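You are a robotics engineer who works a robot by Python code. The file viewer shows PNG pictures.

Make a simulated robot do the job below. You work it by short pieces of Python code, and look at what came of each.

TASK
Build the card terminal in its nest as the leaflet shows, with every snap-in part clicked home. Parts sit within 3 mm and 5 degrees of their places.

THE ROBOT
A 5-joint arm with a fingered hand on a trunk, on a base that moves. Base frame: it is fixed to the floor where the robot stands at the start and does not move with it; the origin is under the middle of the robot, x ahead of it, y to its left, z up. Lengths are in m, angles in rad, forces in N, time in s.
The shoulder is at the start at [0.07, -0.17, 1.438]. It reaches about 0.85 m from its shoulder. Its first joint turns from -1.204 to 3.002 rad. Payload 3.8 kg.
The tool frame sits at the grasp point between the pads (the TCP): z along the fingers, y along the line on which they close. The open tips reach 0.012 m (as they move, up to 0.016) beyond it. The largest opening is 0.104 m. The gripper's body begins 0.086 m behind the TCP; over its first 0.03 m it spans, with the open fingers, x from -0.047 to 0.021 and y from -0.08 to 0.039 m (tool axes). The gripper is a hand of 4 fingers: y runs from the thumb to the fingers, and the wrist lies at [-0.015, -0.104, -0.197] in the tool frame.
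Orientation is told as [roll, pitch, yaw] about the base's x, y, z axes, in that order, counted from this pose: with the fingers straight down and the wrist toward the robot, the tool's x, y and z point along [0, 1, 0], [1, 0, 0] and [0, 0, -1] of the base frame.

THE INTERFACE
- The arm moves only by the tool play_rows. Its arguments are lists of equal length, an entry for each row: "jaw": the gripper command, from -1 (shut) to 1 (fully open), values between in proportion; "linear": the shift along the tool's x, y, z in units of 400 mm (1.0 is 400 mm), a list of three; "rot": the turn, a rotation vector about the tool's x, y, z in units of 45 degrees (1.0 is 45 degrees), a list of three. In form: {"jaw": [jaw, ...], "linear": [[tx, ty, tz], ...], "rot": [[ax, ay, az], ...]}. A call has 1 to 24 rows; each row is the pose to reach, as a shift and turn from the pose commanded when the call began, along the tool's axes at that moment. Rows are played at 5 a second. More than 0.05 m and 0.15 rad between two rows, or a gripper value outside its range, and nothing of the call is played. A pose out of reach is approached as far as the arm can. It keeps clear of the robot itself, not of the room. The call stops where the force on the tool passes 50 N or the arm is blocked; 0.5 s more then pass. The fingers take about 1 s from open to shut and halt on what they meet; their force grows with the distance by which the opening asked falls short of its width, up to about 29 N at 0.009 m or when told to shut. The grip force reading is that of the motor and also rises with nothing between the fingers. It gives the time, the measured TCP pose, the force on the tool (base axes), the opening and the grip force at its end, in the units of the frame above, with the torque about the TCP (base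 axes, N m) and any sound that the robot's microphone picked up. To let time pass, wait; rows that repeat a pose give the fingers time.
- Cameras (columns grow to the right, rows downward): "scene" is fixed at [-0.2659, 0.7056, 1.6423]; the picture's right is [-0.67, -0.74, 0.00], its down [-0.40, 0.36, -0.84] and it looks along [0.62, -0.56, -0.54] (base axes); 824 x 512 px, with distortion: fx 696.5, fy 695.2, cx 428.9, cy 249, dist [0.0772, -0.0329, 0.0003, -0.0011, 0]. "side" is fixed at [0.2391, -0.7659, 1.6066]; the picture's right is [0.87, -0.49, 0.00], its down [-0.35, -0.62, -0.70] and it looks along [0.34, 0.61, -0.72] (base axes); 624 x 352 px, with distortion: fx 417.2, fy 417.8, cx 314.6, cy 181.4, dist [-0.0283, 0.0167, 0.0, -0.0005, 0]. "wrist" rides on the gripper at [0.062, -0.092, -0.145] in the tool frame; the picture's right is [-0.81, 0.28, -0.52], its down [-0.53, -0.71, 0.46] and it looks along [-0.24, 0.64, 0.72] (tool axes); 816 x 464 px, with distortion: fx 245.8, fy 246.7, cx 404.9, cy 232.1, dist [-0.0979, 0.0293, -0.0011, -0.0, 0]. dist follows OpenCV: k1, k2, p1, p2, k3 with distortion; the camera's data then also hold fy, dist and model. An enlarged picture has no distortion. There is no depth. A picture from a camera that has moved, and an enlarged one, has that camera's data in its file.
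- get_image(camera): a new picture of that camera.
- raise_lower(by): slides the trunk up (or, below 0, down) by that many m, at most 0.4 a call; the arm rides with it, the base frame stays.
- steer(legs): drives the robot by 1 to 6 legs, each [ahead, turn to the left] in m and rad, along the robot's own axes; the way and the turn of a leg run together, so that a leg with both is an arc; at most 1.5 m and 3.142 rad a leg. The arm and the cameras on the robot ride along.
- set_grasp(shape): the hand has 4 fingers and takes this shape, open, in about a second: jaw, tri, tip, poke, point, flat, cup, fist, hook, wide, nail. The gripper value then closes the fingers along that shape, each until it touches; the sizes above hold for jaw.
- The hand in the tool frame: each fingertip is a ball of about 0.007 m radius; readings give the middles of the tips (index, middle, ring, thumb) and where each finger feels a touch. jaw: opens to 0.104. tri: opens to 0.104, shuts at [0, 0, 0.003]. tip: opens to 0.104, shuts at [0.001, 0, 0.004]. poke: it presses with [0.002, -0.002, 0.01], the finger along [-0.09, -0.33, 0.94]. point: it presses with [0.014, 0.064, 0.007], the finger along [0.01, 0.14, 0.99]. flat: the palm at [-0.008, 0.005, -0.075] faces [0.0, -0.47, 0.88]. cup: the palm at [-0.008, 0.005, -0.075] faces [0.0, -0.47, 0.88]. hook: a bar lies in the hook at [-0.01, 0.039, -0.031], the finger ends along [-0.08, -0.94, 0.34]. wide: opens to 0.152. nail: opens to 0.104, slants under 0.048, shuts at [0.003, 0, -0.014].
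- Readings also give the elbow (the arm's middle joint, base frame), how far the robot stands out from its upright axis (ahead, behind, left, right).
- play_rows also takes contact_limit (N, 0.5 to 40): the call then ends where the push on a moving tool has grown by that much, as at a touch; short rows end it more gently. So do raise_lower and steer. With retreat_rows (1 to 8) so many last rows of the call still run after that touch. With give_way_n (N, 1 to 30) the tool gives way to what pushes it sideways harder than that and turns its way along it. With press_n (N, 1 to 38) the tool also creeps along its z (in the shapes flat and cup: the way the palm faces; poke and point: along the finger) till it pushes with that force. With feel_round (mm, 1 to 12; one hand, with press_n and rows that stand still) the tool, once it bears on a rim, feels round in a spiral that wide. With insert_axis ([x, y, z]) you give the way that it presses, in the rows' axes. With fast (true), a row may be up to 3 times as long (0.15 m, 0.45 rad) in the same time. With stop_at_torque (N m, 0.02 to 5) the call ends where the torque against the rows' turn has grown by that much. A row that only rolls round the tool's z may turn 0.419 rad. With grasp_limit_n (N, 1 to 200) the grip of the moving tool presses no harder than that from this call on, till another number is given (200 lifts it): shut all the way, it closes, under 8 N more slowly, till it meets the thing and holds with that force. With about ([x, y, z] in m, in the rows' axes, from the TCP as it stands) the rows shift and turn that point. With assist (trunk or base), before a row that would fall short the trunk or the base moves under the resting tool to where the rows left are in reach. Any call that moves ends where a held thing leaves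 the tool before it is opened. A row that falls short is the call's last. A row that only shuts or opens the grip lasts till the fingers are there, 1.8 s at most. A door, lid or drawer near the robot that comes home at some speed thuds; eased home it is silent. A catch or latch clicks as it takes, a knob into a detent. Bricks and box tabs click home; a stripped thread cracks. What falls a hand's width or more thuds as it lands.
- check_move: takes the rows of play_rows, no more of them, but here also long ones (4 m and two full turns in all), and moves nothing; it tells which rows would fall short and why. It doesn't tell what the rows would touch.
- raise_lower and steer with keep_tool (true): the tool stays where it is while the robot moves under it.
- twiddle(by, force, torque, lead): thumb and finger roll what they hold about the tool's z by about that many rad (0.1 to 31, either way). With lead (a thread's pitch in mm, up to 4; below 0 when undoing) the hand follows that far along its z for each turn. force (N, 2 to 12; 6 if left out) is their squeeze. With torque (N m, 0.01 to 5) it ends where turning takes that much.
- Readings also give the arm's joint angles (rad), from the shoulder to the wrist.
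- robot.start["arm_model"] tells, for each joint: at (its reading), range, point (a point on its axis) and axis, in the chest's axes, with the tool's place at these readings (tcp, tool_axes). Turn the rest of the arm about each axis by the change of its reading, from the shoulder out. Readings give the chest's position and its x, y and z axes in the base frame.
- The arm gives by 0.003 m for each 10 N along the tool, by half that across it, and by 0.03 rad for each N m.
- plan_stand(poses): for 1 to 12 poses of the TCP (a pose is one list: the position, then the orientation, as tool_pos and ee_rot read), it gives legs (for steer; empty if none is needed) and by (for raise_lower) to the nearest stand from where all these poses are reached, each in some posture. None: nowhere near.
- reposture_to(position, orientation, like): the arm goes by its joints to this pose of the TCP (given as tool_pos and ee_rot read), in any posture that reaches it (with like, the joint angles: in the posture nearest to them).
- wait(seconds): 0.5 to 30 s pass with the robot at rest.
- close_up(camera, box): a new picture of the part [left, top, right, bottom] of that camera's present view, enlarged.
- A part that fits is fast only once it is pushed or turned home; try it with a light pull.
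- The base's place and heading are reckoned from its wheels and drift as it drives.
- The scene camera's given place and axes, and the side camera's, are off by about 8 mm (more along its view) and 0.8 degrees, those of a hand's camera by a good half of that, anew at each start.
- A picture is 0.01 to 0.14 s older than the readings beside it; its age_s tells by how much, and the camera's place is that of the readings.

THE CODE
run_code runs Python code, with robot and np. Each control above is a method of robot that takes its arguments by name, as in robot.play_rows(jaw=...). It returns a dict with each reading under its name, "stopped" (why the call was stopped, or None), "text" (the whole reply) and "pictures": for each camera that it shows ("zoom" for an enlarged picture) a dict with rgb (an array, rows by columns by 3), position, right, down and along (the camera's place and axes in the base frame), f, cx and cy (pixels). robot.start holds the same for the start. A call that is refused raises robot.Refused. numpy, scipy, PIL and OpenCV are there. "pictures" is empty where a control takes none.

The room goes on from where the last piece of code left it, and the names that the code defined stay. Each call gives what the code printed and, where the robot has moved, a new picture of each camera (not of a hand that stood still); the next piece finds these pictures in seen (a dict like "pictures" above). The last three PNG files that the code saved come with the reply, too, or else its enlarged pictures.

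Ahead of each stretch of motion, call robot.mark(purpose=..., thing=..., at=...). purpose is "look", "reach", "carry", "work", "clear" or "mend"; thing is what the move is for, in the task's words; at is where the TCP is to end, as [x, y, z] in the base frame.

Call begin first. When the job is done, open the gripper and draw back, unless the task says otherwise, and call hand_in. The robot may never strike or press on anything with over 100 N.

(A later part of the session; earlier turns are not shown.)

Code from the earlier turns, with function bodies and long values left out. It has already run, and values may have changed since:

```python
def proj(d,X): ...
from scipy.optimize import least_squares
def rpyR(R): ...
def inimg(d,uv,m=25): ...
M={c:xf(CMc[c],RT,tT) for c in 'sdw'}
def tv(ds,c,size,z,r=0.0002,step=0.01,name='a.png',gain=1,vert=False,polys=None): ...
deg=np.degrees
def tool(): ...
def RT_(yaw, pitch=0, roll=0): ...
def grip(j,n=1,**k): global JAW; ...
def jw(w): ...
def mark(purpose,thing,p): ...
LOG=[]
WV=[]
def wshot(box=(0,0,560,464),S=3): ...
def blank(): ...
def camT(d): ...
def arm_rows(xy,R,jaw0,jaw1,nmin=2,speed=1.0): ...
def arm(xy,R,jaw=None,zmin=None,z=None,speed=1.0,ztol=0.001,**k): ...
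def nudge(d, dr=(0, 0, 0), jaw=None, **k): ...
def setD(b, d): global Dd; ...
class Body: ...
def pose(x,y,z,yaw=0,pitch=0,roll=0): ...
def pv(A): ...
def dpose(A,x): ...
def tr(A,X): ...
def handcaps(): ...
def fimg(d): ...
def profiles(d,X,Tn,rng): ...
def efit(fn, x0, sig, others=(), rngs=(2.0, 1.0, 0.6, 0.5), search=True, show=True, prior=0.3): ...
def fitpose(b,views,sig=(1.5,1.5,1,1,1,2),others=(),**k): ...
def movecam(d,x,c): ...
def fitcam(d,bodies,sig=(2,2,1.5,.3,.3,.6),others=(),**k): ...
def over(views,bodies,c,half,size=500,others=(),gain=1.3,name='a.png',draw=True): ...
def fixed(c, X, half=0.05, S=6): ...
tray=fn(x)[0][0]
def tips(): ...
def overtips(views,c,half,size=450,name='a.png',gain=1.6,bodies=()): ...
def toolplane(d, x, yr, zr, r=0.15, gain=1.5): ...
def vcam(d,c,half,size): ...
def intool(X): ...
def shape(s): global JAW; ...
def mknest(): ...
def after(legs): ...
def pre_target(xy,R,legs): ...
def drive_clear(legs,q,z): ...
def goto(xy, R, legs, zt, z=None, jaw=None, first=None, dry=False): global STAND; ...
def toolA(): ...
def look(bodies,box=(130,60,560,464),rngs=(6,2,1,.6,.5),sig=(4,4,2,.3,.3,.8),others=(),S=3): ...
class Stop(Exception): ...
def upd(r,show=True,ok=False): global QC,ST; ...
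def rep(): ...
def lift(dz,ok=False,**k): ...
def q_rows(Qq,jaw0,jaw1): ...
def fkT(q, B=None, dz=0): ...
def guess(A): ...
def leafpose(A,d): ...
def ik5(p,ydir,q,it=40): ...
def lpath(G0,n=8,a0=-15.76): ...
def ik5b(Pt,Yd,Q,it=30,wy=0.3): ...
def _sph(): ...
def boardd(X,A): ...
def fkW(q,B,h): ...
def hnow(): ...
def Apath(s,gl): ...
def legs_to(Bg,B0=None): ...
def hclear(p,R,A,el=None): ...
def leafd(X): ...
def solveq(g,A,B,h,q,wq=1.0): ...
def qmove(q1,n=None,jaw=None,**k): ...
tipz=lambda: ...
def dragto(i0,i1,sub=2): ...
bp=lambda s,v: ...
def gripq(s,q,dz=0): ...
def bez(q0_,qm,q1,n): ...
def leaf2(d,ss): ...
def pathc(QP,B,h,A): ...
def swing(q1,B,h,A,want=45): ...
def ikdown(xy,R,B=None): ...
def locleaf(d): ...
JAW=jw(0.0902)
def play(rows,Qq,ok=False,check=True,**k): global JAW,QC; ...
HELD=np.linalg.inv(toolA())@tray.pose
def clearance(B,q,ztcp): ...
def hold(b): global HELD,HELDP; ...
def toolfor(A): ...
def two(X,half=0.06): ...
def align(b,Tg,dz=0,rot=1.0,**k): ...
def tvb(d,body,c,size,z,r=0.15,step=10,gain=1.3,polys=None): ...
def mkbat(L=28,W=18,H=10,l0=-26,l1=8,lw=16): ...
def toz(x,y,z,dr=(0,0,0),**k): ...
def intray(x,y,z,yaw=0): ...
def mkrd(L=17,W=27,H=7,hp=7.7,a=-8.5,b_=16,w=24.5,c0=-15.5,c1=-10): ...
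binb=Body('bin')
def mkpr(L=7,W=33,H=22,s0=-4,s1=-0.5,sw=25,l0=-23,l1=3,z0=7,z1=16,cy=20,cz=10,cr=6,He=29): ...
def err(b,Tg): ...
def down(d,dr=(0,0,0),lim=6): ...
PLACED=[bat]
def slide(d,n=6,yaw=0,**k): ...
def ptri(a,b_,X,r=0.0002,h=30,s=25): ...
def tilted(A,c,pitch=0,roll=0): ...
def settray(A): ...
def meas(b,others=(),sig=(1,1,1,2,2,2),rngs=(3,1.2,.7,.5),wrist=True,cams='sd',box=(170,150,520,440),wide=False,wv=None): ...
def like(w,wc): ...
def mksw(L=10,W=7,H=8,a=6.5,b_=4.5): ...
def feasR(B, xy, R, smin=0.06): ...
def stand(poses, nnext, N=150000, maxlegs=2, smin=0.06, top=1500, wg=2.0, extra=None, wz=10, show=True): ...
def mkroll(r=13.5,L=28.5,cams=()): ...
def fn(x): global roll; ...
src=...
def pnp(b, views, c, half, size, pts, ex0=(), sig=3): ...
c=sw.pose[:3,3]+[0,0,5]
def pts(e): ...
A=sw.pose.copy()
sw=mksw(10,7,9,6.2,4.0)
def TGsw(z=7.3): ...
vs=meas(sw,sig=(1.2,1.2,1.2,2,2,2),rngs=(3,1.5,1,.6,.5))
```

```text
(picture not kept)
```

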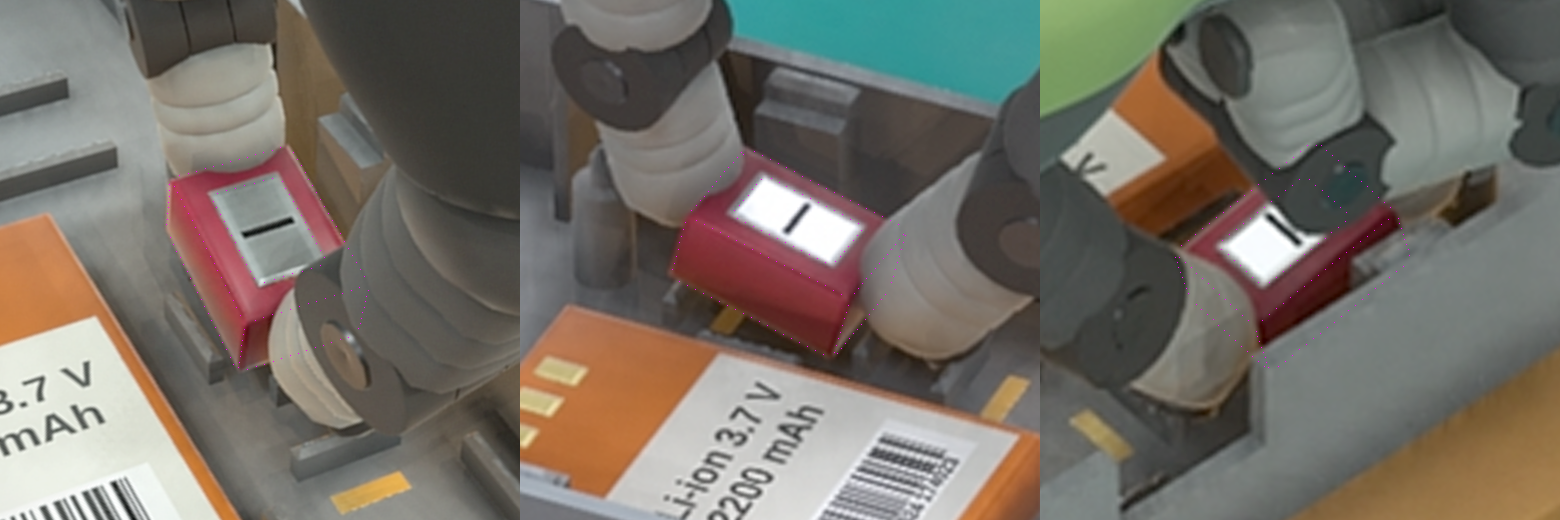

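```python
blank()
mark('clear','switch',tool()[0])
grip(jw(0.0215),2);hold(None)
sw.pose=intray(6,-23,3.5)
vs=meas(None)
over(vs,[sw],sw.pose[:3,3]+[0,0,8],28,size=520);print(tr(np.linalg.inv(tray.pose),tips()).round(1))
```

```text
t=238.6 tcp [  6.1 -24.1  33.3] rpy [ -1.95 -15.87   0.88] F [0.7, -0.3, 1.8] w 0.0261 gf 4.7  {'mean force': [0.48, 0.09, 1.09]}
tray [ 0.5   0.17  9.96  0.05  0.07 -0.06]
fit [((585, 570), 'inl 559', '0.03')] sd [0.04 0.03 0.05 0.08 0.03 0.02]
cam moved [ 0.99  0.31 -0.36  0.03 -0.08  0.1 ]
tcp moved by [ 0.99  0.31 -0.36] turn [ 0.03 -0.08  0.1 ]
[[ 24.2 -23.8  24.9]
 [-10.5 -30.9  70.8]
 [-16.3 -46.8  78.8]
 [-11.  -23.3  15.5]]
at 239 s; pictures: scene, wrist, side, z.png, a.png
```

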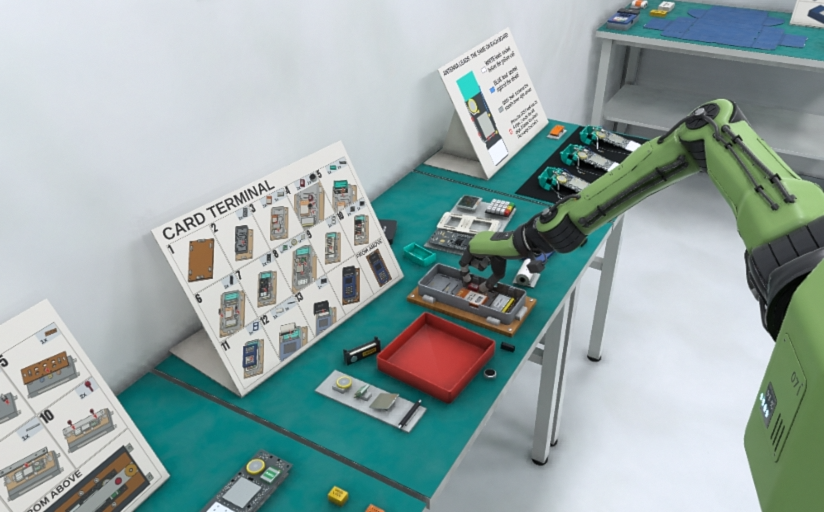

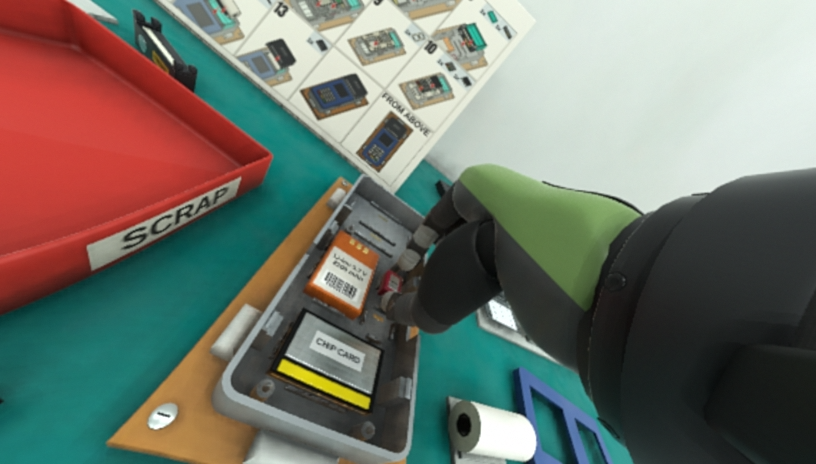

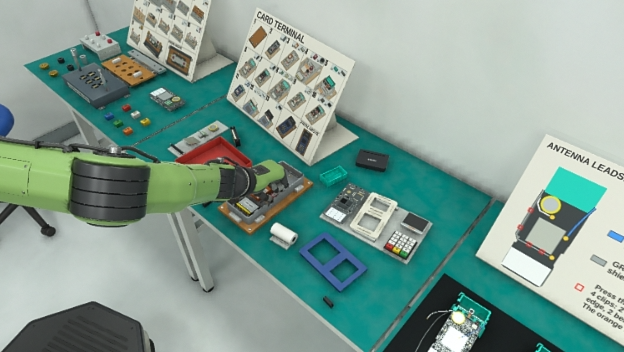

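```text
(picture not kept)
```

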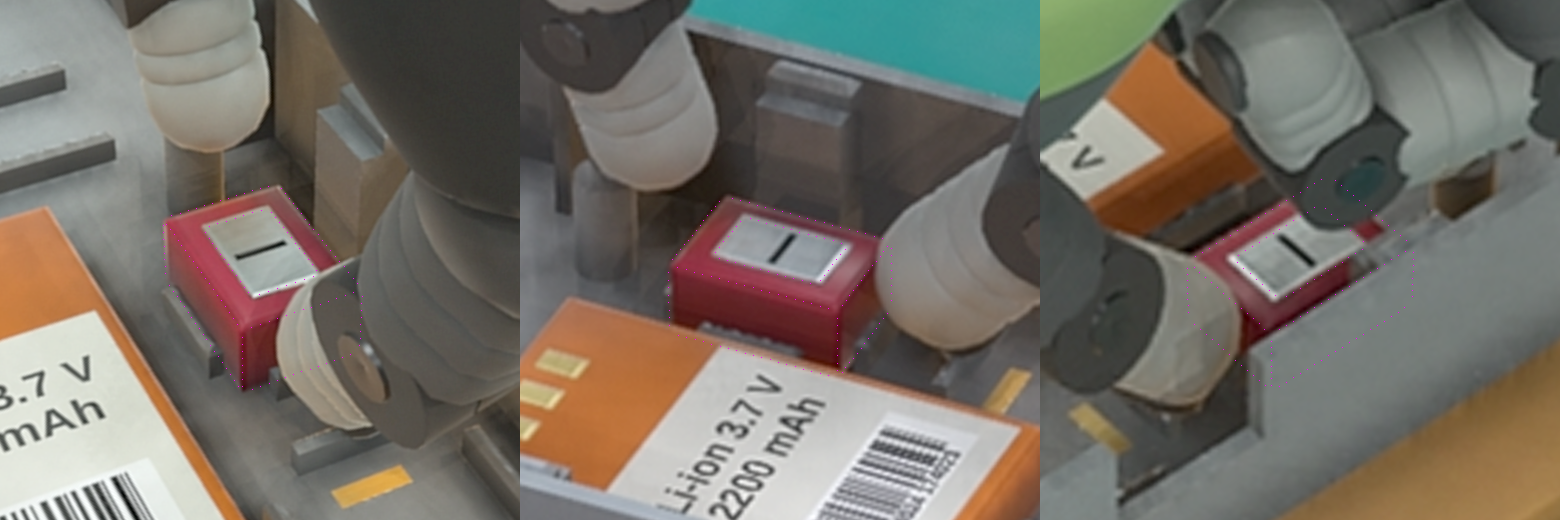

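```python
blank()
lift(0.009)
nudge([3,0.8,0],jaw=-1)
grip(-1,1) if ST['gripper_width']>0.002 else None
print(tr(np.linalg.inv(tray.pose),tips()).round(1))
mark('work','switch',tool()[0]-[0,0,0.009])
r=lift(-0.016,ok=True,contact_limit=8)
print(tr(np.linalg.inv(tray.pose),tips()).round(1))
vs=meas(sw,sig=(.7,.7,.7,1,1,1),rngs=(1.5,1,.6,.5))
over(vs,[sw],sw.pose[:3,3]+[0,0,8],28,size=520)
```

```text
t=239.4 tcp [  6.6 -23.3  38.6] rpy [ -1.95 -15.87   0.99] F [0.6, -0.4, -0.6] w 0.0211 gf 0.1  
t=241.6 tcp [  9.5 -22.3  37.6] rpy [ -1.95 -15.87   0.99] F [-0.1, 0.6, 0.1] w 0.0001 gf 5.0  
[[ 14.5 -21.3  24.3]
 [ -9.6 -29.6  82.3]
 [-13.3 -45.7  88.2]
 [  5.7 -22.6  23.7]]
>> ['heard: snap']
t=242.9 tcp [  9.4 -22.3  35.8] rpy [ -1.89 -15.7    0.93] F [0.5, 0.3, 0.8] w 0.0001 gf 4.6 the force on the tool changed by as much as was asked; the commanded pose is now the measured one {'heard': 'snap'}
[[ 15.5 -20.2  22.6]
 [ -9.5 -29.6  80.5]
 [-13.3 -45.7  86.5]
 [  5.6 -22.5  21.9]]
tray [ 0.68  0.2   9.97  0.08  0.07 -0.07]
fit [((590, 580), 'inl 551', '0.03')] sd [0.04 0.03 0.05 0.07 0.03 0.02]
cam moved [-1.03 -0.3   0.89  0.12 -0.02 -0.1 ]
tcp moved by [-1.03 -0.3   0.89] turn [ 0.12 -0.02 -0.1 ]
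fit [((71, 61), 'inl 55', '0.09'), ((57, 52), 'inl 34', '0.16'), ((40, 39), 'inl 20', '0.20')] sd [0.15 0.16 0.17 0.88 0.88 0.66]
switch [  6.57 -22.85  13.73  -0.18   0.15   0.12]
in shell [  5.86 -23.06   3.74  -0.26   0.08   0.19]
at 243 s; pictures: scene, wrist, side, z.png, a.png
```

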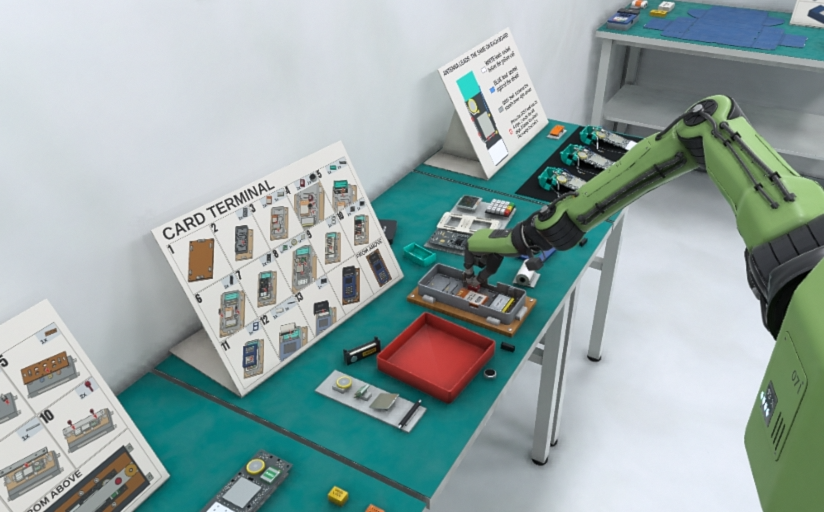

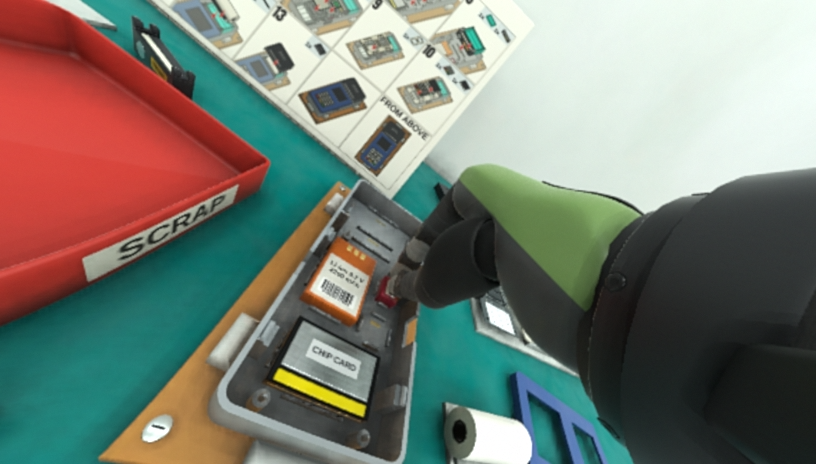

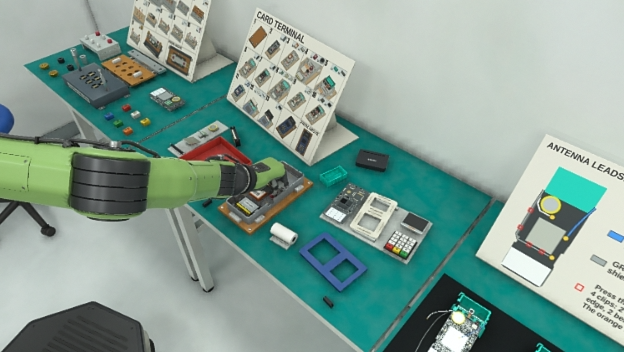

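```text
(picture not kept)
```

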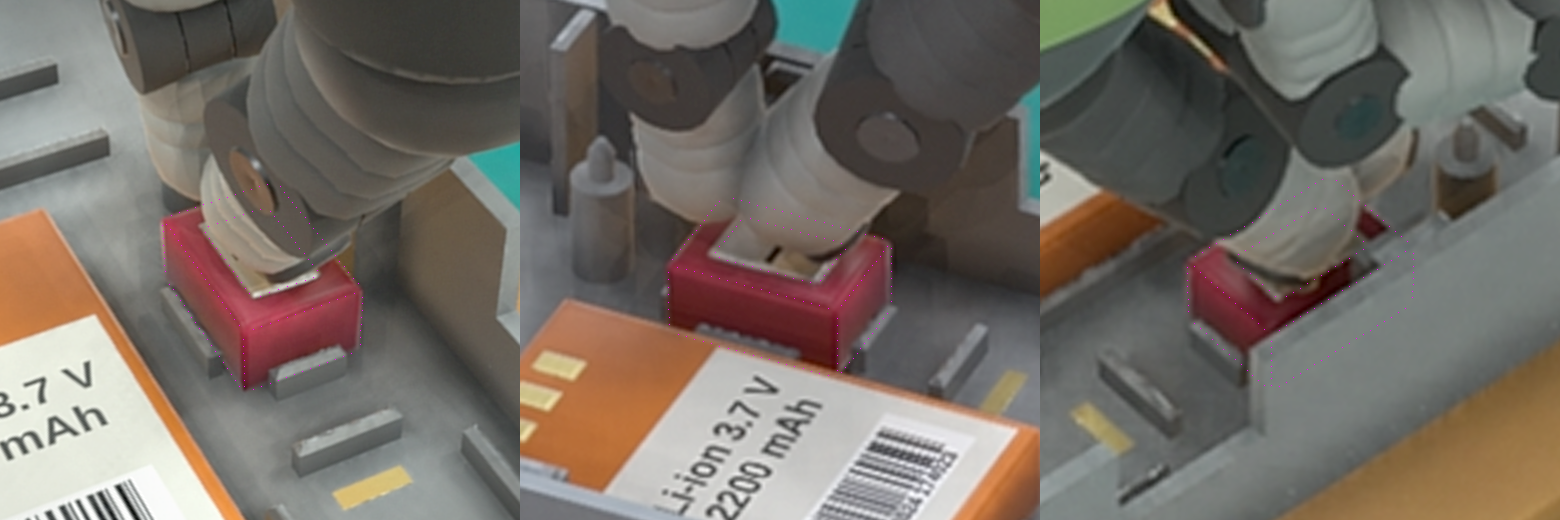

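```python
blank()
PLACED.append(sw)
X=np.array([-0.12,0.172,0.004]);vv=[fixed('s',X,0.04),M['d']]+[camT(w) if 'loc' not in w else w['loc'] for w in []]
cand=[w['loc'] for w in WV if 'loc' in w and inimg(w['loc'],proj(w['loc'],X)[0],30)];print(len(cand))
over(vv+cand[-1:],[binb],X*1e3,30,size=520)
```

```text
1
Traceback (most recent call last):
  File "code134", line 5, in <module>
    over(vv+cand[-1:],[binb],X*1e3,30,size=520)
    ~~~~^^^^^^^^^^^^^^^^^^^^^^^^^^^^^^^^^^^^^^^
ValueError: need at least one array to concatenate
at 243 s; pictures: z.png
```

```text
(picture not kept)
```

```python
blank()
VSP=vv+cand[-1:]
def mksp(r=10,H=8,r2=8):
    b=Body('speaker');b.circ(0,0,r,H,24);b.circ(0,0,r,0,24);b.circ(0,0,r2,H+.2,24)
    for a in(.38,.7,.92): b.occ(-r*a,r*a,-r*np.sqrt(1-a*a),r*np.sqrt(1-a*a),0,H)
    return b
def fn(x):
    global sp
    sp=mksp(*x[3:]);sp.pose=pose(x[0],x[1],x[2]);return [sp],VSP
x=efit(fn,[-120,172,0,10,7,8],[2,2,.5,.4,2,1],rngs=(3,1.5,.8,.5));print(x.round(2));XSP=x
over(VSP,[sp],X*1e3,25,size=520)
tv([VSP[0],VSP[1]],(-0.11,0.16),(0.12,0.2),0.0,r=0.0003,name='b.png');print(pv(binb.pose),binb.B)
```

```text
fit [((62, 52), 'inl 38', '0.13'), ((62, 50), 'inl 20', '0.32'), ((62, 57), 'inl 42', '0.15')] sd [0.1  0.1  0.24 0.09 0.25 0.11]
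[-119.45  168.79   -0.42    9.29    8.25    9.11]
[-22. 181.   0.  -5.   0.   0.] [(-75, -75, 0, 75, 75, 32)]
at 243 s; pictures: z.png, a.png, b.png
```

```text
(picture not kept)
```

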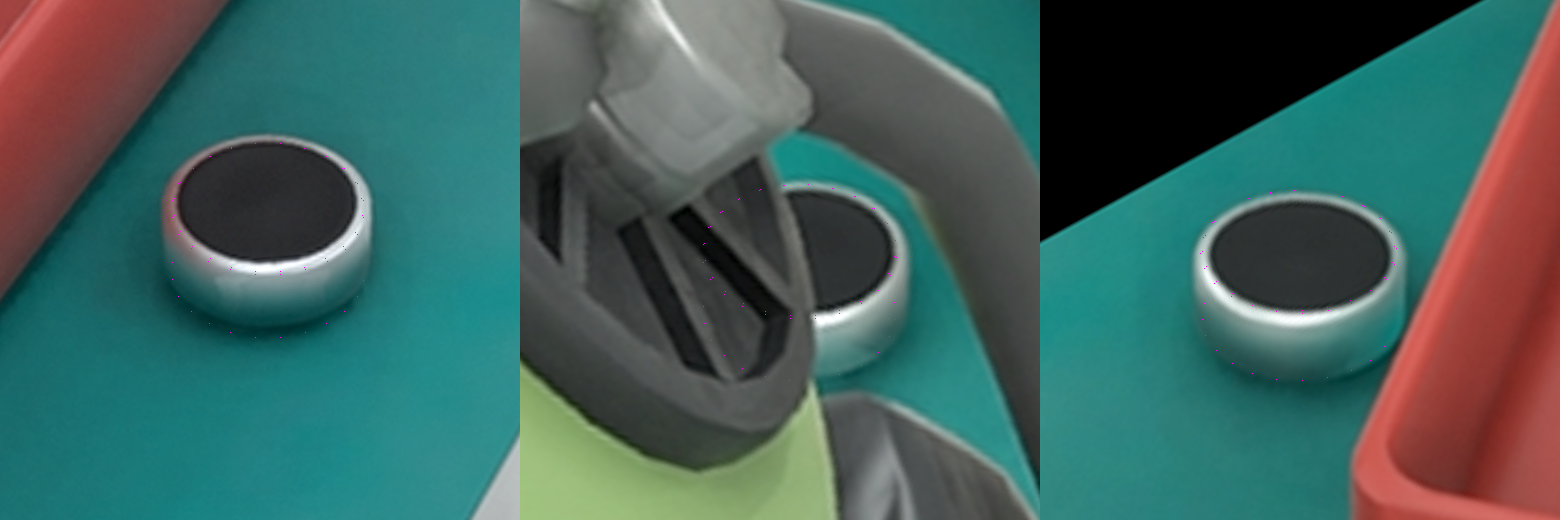

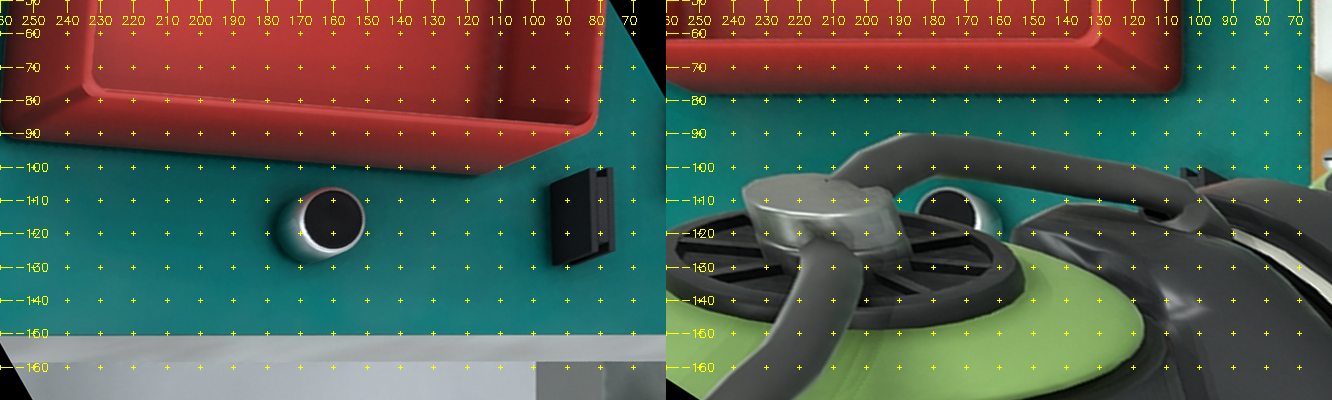

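```python
blank()
def mksp(H=8,r2=8.6,r=10):
    b=Body('speaker');b.circ(0,0,r2,H,40);b.circ(0,0,r-.3,0.4,24)
    for a in(.38,.7,.92): b.occ(-r*a,r*a,-r*np.sqrt(1-a*a),r*np.sqrt(1-a*a),0,H)
    return b
def fn(x):
    global sp
    sp=mksp(*x[3:]);sp.pose=pose(x[0],x[1],x[2]);return [sp],[VSP[0],VSP[2]]
x=efit(fn,[-119.5,169,0,8,8.5],[1,1,.5,1,.4],rngs=(1.5,.8,.5));print(x.round(2));XSP=x
over([VSP[0],VSP[2]],[sp],X*1e3,18,size=520)
rows,zs,Qq=arm_rows(sp.pose[:2,3]/1e3,RT_(80),JAW,JAW);print(zs.round(3),Qq[-1].round(2))
print(np.array([fkT(q)[0] for q in Qq]).round(3))
```

```text
fit [((52, 52), 'inl 52', '0.04'), ((53, 51), 'inl 47', '0.05')] sd [0.07 0.09 0.17 0.19 0.06]
[-119.09  168.03    0.33    7.58    8.56]
[0.037 0.036 0.032 0.027 0.022 0.017 0.015 0.014 0.015 0.018 0.022 0.028 0.034 0.04  0.044 0.045] [-0.83  2.12  1.83  0.4   1.27]
[[ 0.008 -0.023  0.037]
 [ 0.007 -0.02   0.036]
 [ 0.002 -0.013  0.032]
 [-0.005 -0.003  0.027]
 [-0.014  0.011  0.022]
 [-0.025  0.027  0.017]
 [-0.036  0.045  0.015]
 [-0.049  0.063  0.014]
 [-0.062  0.082  0.015]
 [-0.074  0.101  0.018]
 [-0.086  0.119  0.022]
 [-0.097  0.135  0.028]
 [-0.106  0.148  0.034]
 [-0.113  0.159  0.04 ]
 [-0.117  0.166  0.044]
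 [-0.119  0.168  0.045]]
at 243 s; pictures: z.png, a.png
```

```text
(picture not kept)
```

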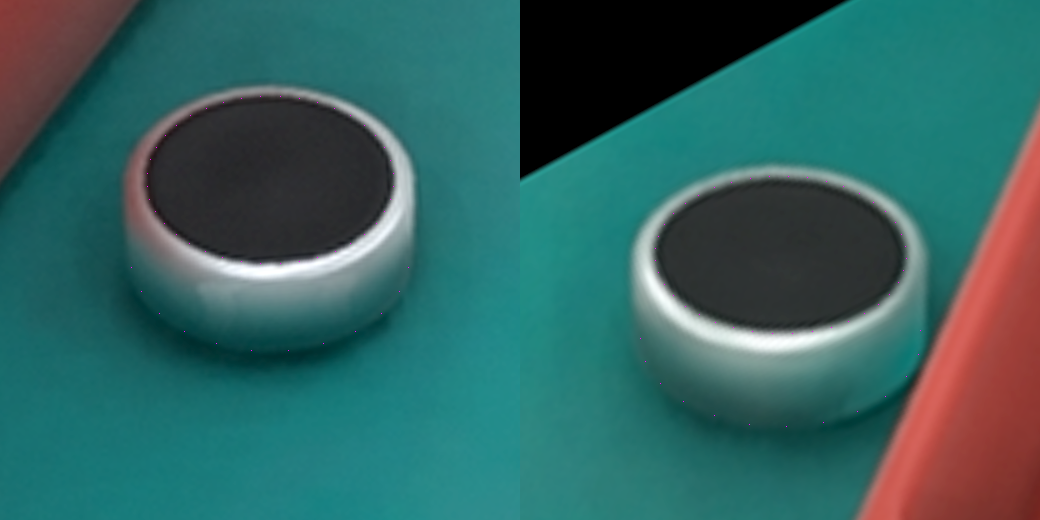

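```python
blank()
mark('reach','speaker',np.r_[sp.pose[:2,3]/1e3,0.011])
arm(sp.pose[:2,3]/1e3,RT_(80),jaw=jw(0.032),zmin=0.058,z=0.05)
fv=two([-0.119,0.168,0.02],0.05)
w=wshot((130,60,560,464),4);a=camT(w);a['caps']=handcaps()
overtips([a]+fv,[-119,168,20],50,size=520,bodies=[sp]);print(tr(np.linalg.inv(sp.pose),tips()).round(1))
```

```text
t=248.6 tcp [-118.2  170.    49.7] rpy [-0.11  0.11 80.07] F [-0.5, -0.1, -0.5] w 0.0312 gf 0.1  
[[  4.5  23.6  45.4]
 [  7.6  -2.7  96.5]
 [ 23.9  -9.1 105.4]
 [ -2.8 -20.6  46.6]]
at 249 s; pictures: scene, wrist, side, z.png, a.png
```

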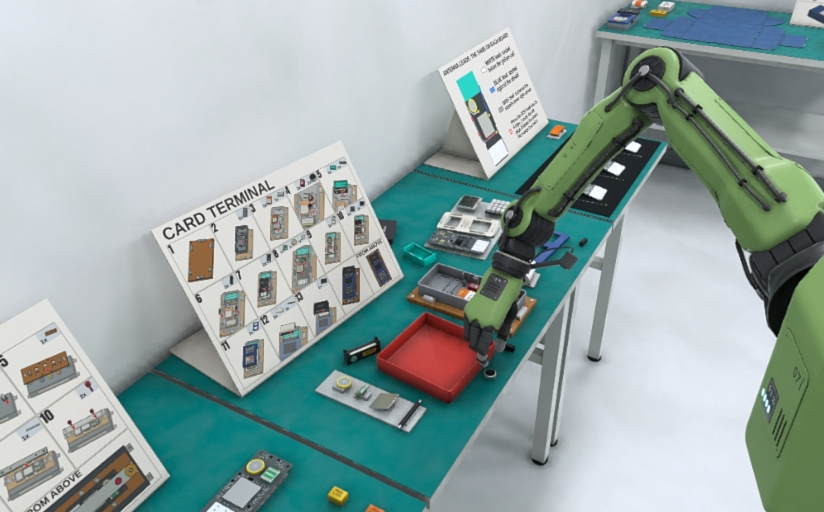

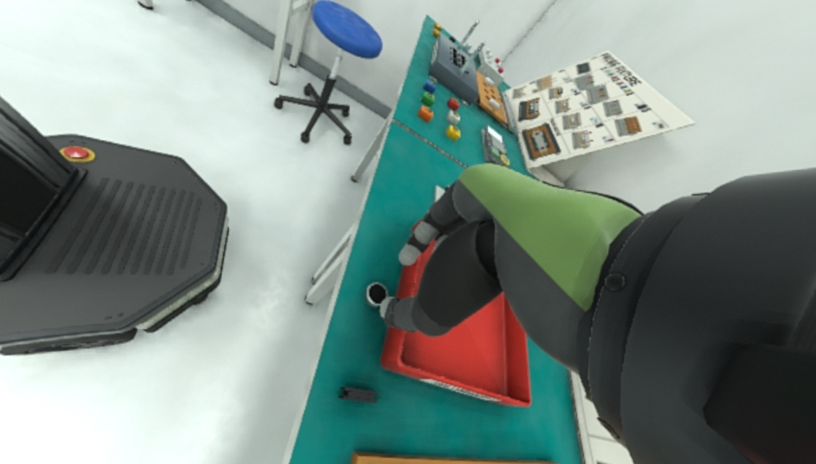

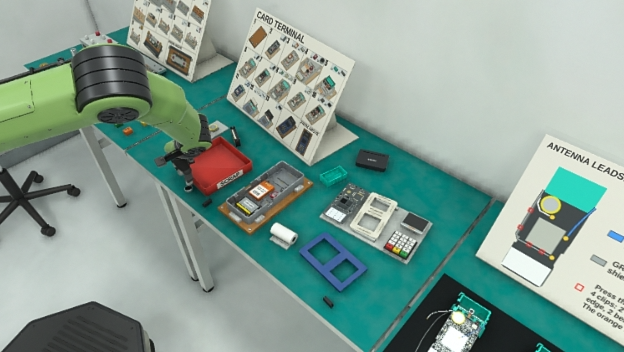

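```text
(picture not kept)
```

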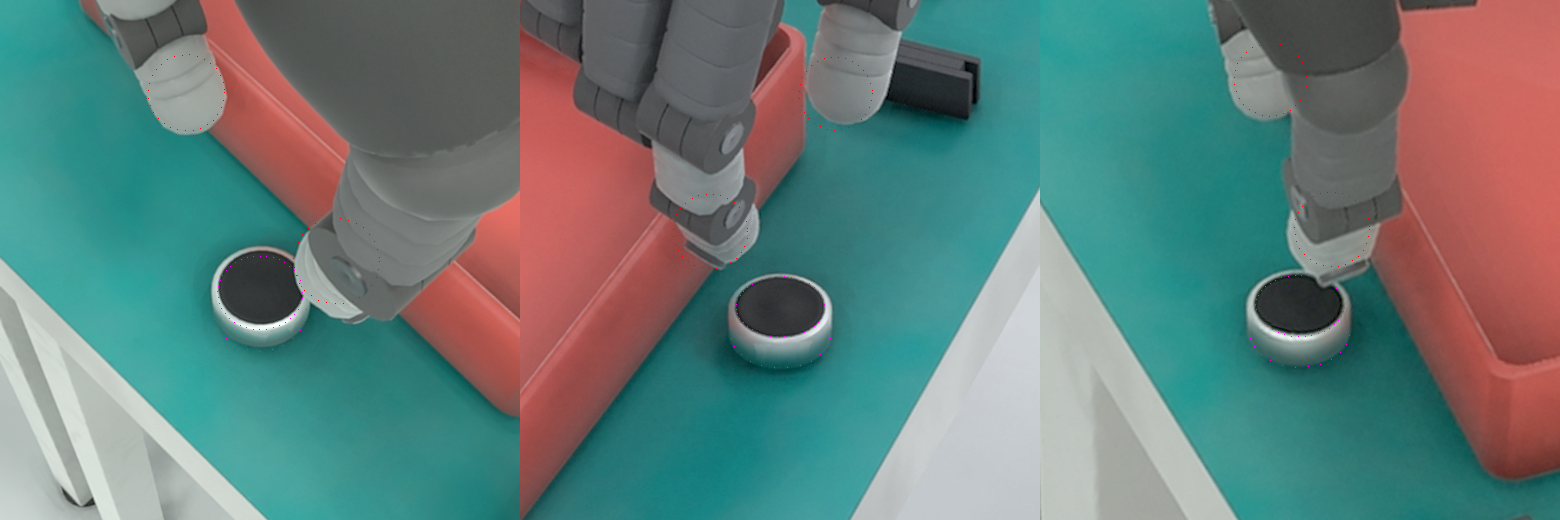

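```python
blank()
fitpose(sp,fv,sig=(.7,.7,.3,.01,.01,.01),rngs=(1.5,.8,.5))
b=fitcam(a,[sp],sig=(2,2,.5,.01,.01,.01),rngs=(3,1.5,.8,.5));setD(b,w)
t=tr(np.linalg.inv(sp.pose),tips());m=(t[0]+t[3])/2;print(t.round(1),m)
nudge([-m[0],-m[1],24-tool()[0][2]*1e3])
w=wshot((300,200,500,380),5);a=camT(w);a['caps']=handcaps();b=fitcam(a,[sp],sig=(2,2,.5,.01,.01,.01),rngs=(3,1.5,.8,.5));setD(b,w)
t=tr(np.linalg.inv(sp.pose),tips());m=(t[0]+t[3])/2;print(t.round(1),m)
fv=two([-0.119,0.168,0.02],0.05);overtips([b]+fv,[-119,168,15],45,size=520,bodies=[sp])
```

```text
fit [((52, 52), 'inl 52', '0.03'), ((49, 49), 'inl 45', '0.06')] sd [0.08 0.08 0.09 0.02 0.02 0.02]
speaker [-119.13  168.38    0.52   -0.     -0.     -0.  ]
fit [((43, 42), 'inl 40', '0.07')] sd [0.31 0.35 0.81 0.02 0.02 0.02]
cam moved [-0.75 -0.16 -0.3  -0.    0.   -0.  ]
tcp moved by [-0.75 -0.16 -0.3 ] turn [0. 0. 0.]
[[  3.8  23.1  44.9]
 [  6.9  -3.3  96. ]
 [ 23.1  -9.6 105. ]
 [ -3.5 -21.1  46.1]] [ 0.1464  0.971  45.5392]
t=250.0 tcp [-119.1  166.7   24.1] rpy [-0.17  0.17 80.13] F [0.3, 0.4, -0.3] w 0.0312 gf 0.1  
fit [((47, 47), 'inl 42', '0.08')] sd [0.35 0.4  0.79 0.02 0.02 0.02]
cam moved [ 0.17 -0.34 -0.36 -0.    0.   -0.  ]
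tcp moved by [ 0.17 -0.34 -0.36] turn [0. 0. 0.]
[[  3.8  19.6  19.3]
 [  6.9  -6.7  70.4]
 [ 23.1 -13.   79.3]
 [ -3.5 -24.6  20.5]] [ 0.1385 -2.4992 19.8765]
at 250 s; pictures: scene, wrist, side, z.png, a.png
```

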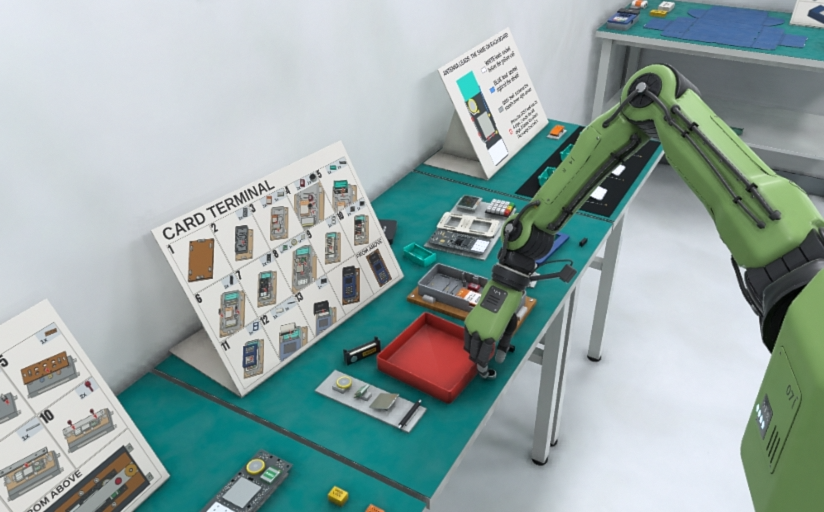

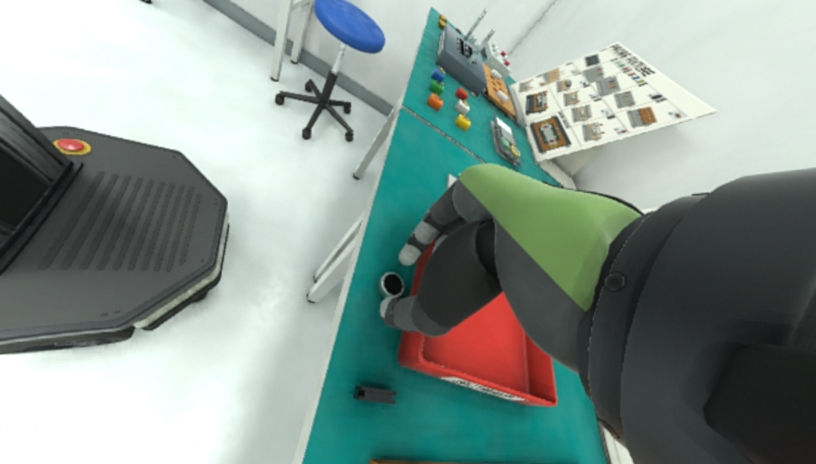

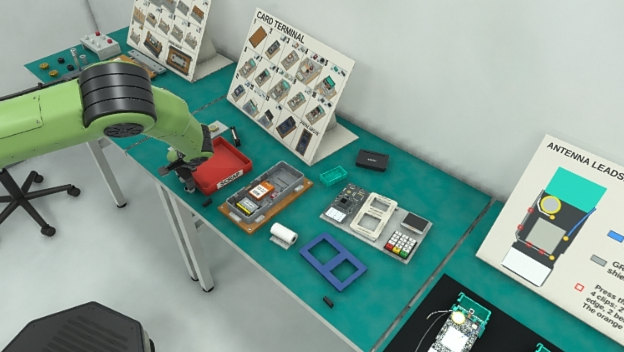

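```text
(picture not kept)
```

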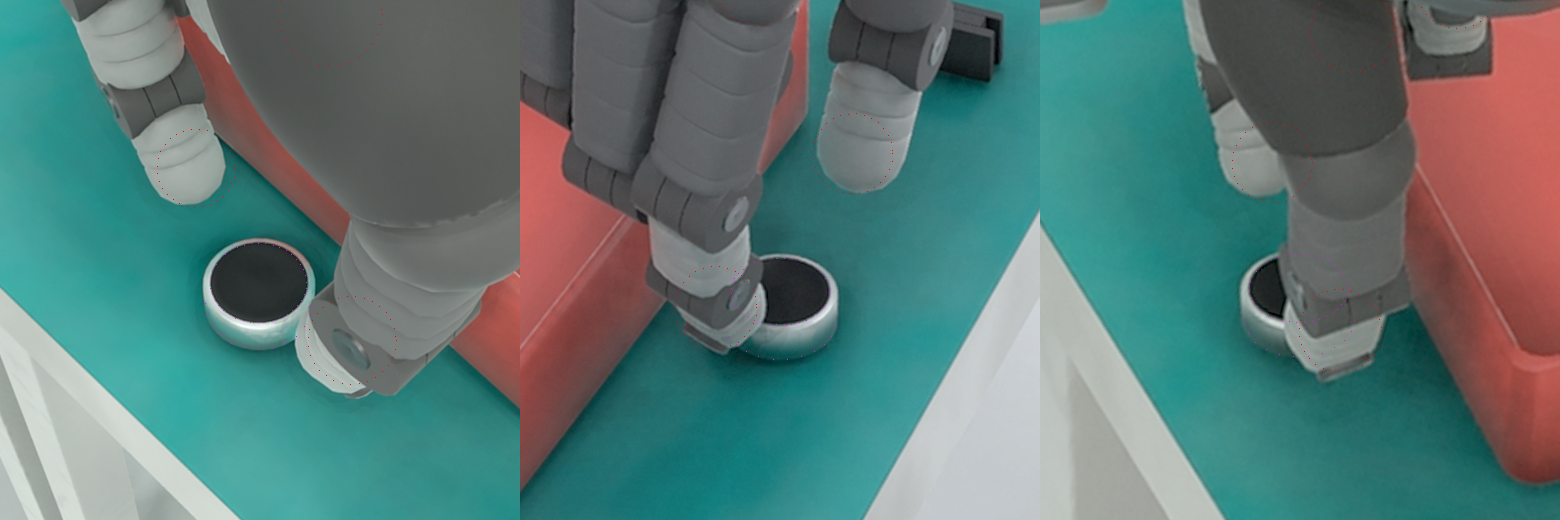

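```python
blank()
down([0.4,1.6,-17],lim=2.5)
print(tr(np.linalg.inv(sp.pose),tips()).round(1))
if tool()[0][2]>0.0145: raise Exception('early contact')
grip(-1,1,grasp_limit_n=5)
fv=two([-0.119,0.168,0.01],0.04);w=wshot((300,200,500,380),5);a=camT(w);a['caps']=handcaps()
fitpose(sp,fv+[a],sig=(1,1,.5,2,2,.01),rngs=(2.5,1,.6,.5));hold(sp);print(pv(HELD))
overtips([a]+fv,[-119,168,10],30,size=520,bodies=[sp])
```

```text
t=252.4 tcp [-118.9  169.7   10.8] rpy [-0.17  0.06 80.13] F [0.9, 0.1, 0.9] w 0.0319 gf 0.0 the force on the tool changed by as much as was asked; the commanded pose is now the measured one 
[[  4.3  23.4   6.5]
 [  6.9  -3.5  57.5]
 [ 23.1  -9.8  66.4]
 [ -3.5 -21.3   7.5]]
t=253.9 tcp [-119.1  170.    11.2] rpy [-0.17  0.17 80.13] F [-1.0, 0.3, 3.8] w 0.0133 gf 5.0  {'mean force': [0.12, 0.55, 1.81]}
fit [((19, 12), 'inl 8', '0.18'), ((12, 7), 'inl 2', '0.35'), ((21, 21), 'inl 19', '0.02')] sd [0.27 0.3  0.25 1.84 1.5  0.02]
speaker [-118.71  168.02    0.99    0.      0.06    1.08]
[  -0.68   -1.82   10.26  170.13   -0.2  -178.73]
at 254 s; pictures: scene, wrist, side, z.png, a.png
```

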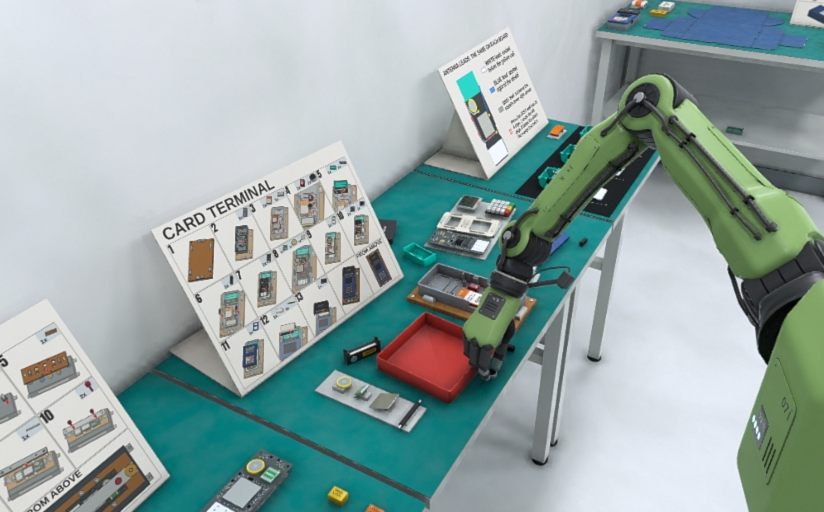

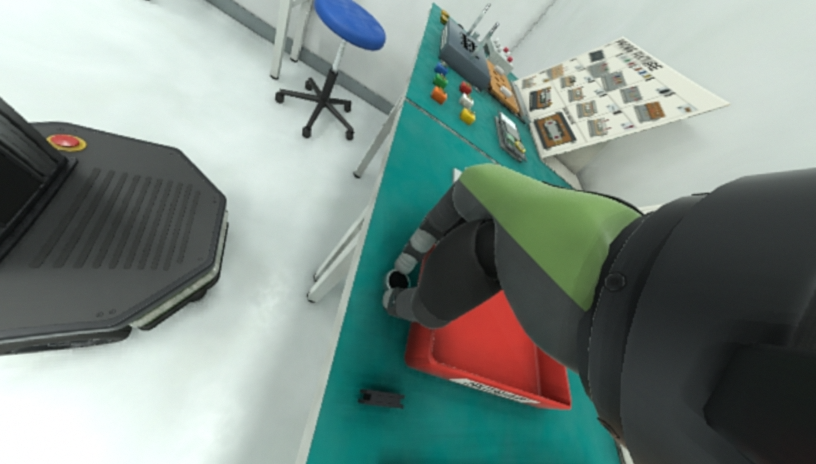

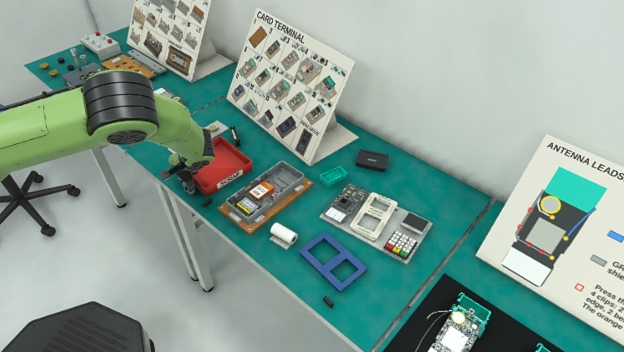

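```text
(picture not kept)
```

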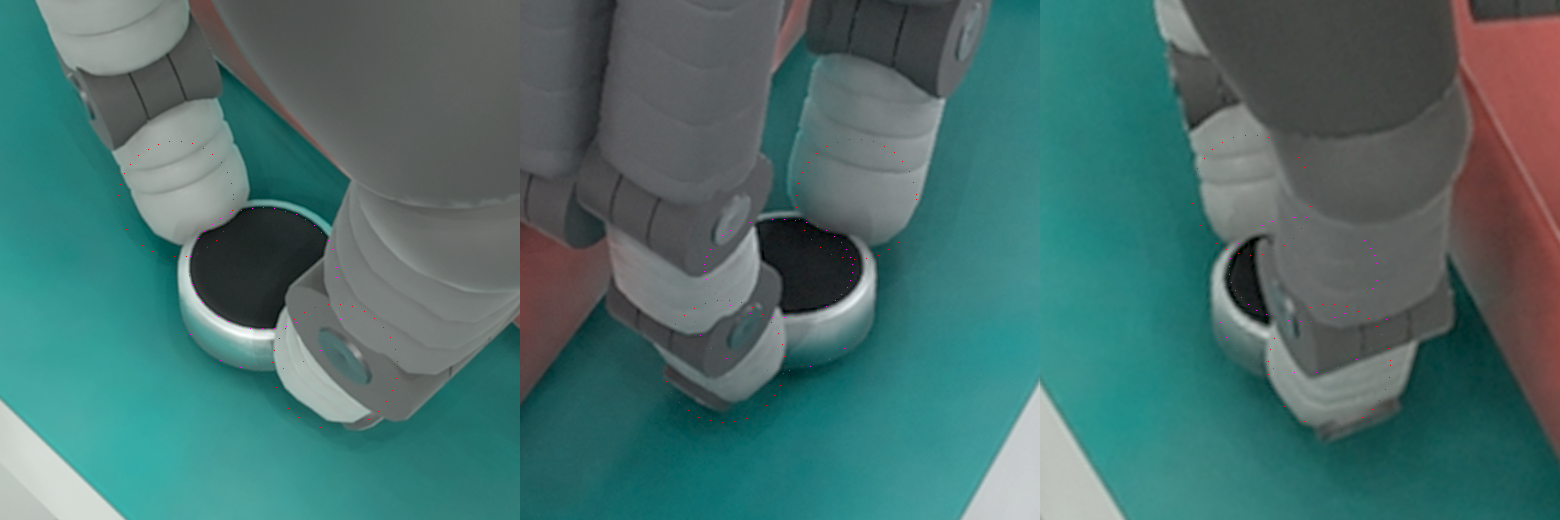

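```python
blank()
sp.pose=pose(*sp.pose[:3,3]-[0,0,.5],80.1);hold(sp)
def TGsp(z=13): return intray(-27,-22,z,0)
p,R=toolfor(TGsp());print(p,deg(rpyR(R)))
rows,zs,Qq=arm_rows(p[:2],R,JAW,JAW);print(zs.round(3),Qq[-1].round(2))
mark('carry','speaker',p)
arm(p[:2],R,zmin=0.055,z=p[2]+0.010)
sp.pose=toolA()@HELD
vs=meas(sp,sig=(2,2,2,4,4,.01),rngs=(4,2,1,.6,.5));print(err(sp,TGsp()));hold(sp);print(pv(HELD));print(tr(np.linalg.inv(tray.pose),tips()).round(1))
over(vs,[sp],sp.pose[:3,3]+[0,0,0],28,size=520)
```

```text
[-0.0244 -0.0211  0.0338] [-0.2397  0.2397  0.1044]
[ 0.011  0.009  0.004 -0.004 -0.012 -0.021 -0.028 -0.035 -0.04  -0.045 -0.048 -0.05  -0.053 -0.056 -0.058 -0.059] [-1.04  1.97  1.56 -0.2   2.25]
t=255.1 tcp [-116.6  168.2   37.4] rpy [-0.06  0.06 80.13] F [0.3, 0.5, 0.8] w 0.0002 gf 0.0 the held thing left the tool; the commanded pose is now the measured one 
Traceback (most recent call last):
  File "code140", line 7, in <module>
    arm(p[:2],R,zmin=0.055,z=p[2]+0.010)
    ~~~^^^^^^^^^^^^^^^^^^^^^^^^^^^^^^^^^
Stop: the held thing left the tool; the commanded pose is now the measured one
at 255 s; pictures: scene, wrist, side, z.png
```

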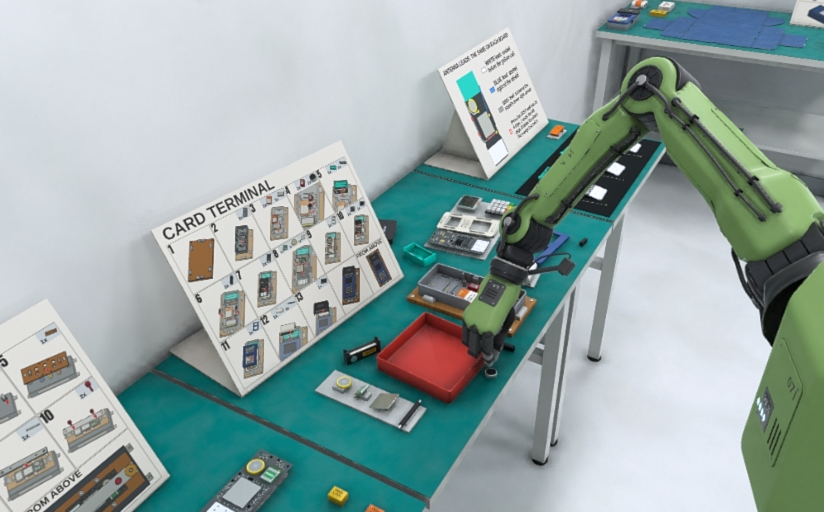

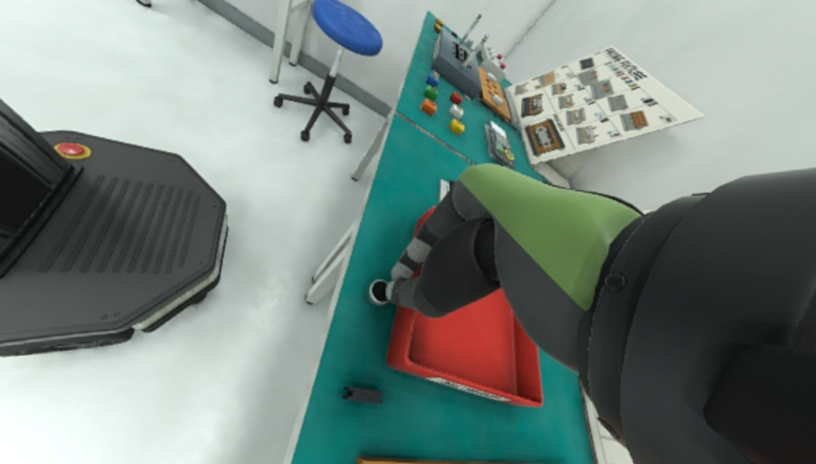

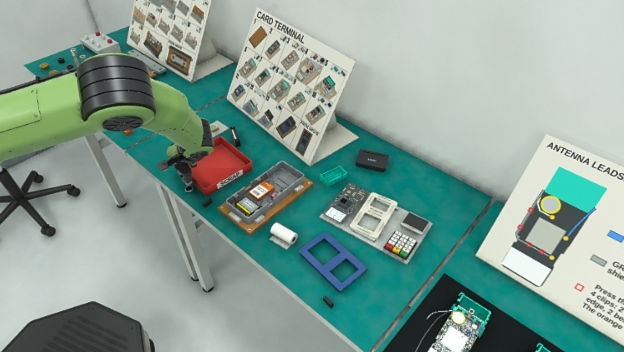

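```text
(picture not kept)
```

```python
blank()
hold(None);sp.pose=pose(-119,168.3,0.4)
fv=two([-0.119,0.168,0.01],0.04)
fitpose(sp,fv,sig=(2,2,.3,.01,.01,.01),rngs=(4,2,1,.6,.5))
for i,s in enumerate(LOG):
    f=np.array(s['fingertips'])*1e3
    if f[0,2]<-3 and f[3,2]<-3: print(i,round(s['time'],1),s['gripper_width'],f.round(1).tolist(),s['tool_pos'])
print([(i,round(w['st']['time'],1),w['st']['gripper_width']) for i,w in enumerate(WV) if w['st']['fingertips'][0][2]<-0.003 and w['st']['fingertips'][3][2]<-0.003])
overtips(fv,[-119,168,15],35,size=600,bodies=[sp])
```

```text
fit [((52, 52), 'inl 52', '0.04'), ((48, 48), 'inl 48', '0.06')] sd [0.08 0.08 0.09 0.02 0.02 0.02]
speaker [-119.62  165.78    0.58   -0.     -0.     -0.  ]
92 178.5 0.0472 [[1.2, 29.3, -14.5], [-8.8, -4.0, -48.1], [-25.0, -6.8, -55.9], [1.6, -31.0, -13.4]] [0.5284, 0.1069, 0.875]
93 179.1 0.0436 [[1.2, 29.3, -14.5], [-9.0, -3.5, -47.2], [-25.2, -6.5, -55.7], [1.1, -29.9, -15.5]] [0.5299, 0.1061, 0.868]
94 179.7 0.0438 [[1.2, 29.3, -14.5], [-9.0, -3.5, -47.2], [-25.2, -6.5, -55.7], [1.1, -29.9, -15.5]] [0.5298, 0.1062, 0.8685]
95 180.6 0.0438 [[1.2, 29.3, -14.5], [-9.0, -3.5, -47.2], [-25.2, -6.5, -55.7], [1.1, -29.9, -15.5]] [0.5295, 0.1054, 0.8782]
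[(20, 179.7, 0.0438)]
at 255 s; pictures: z.png, a.png
```

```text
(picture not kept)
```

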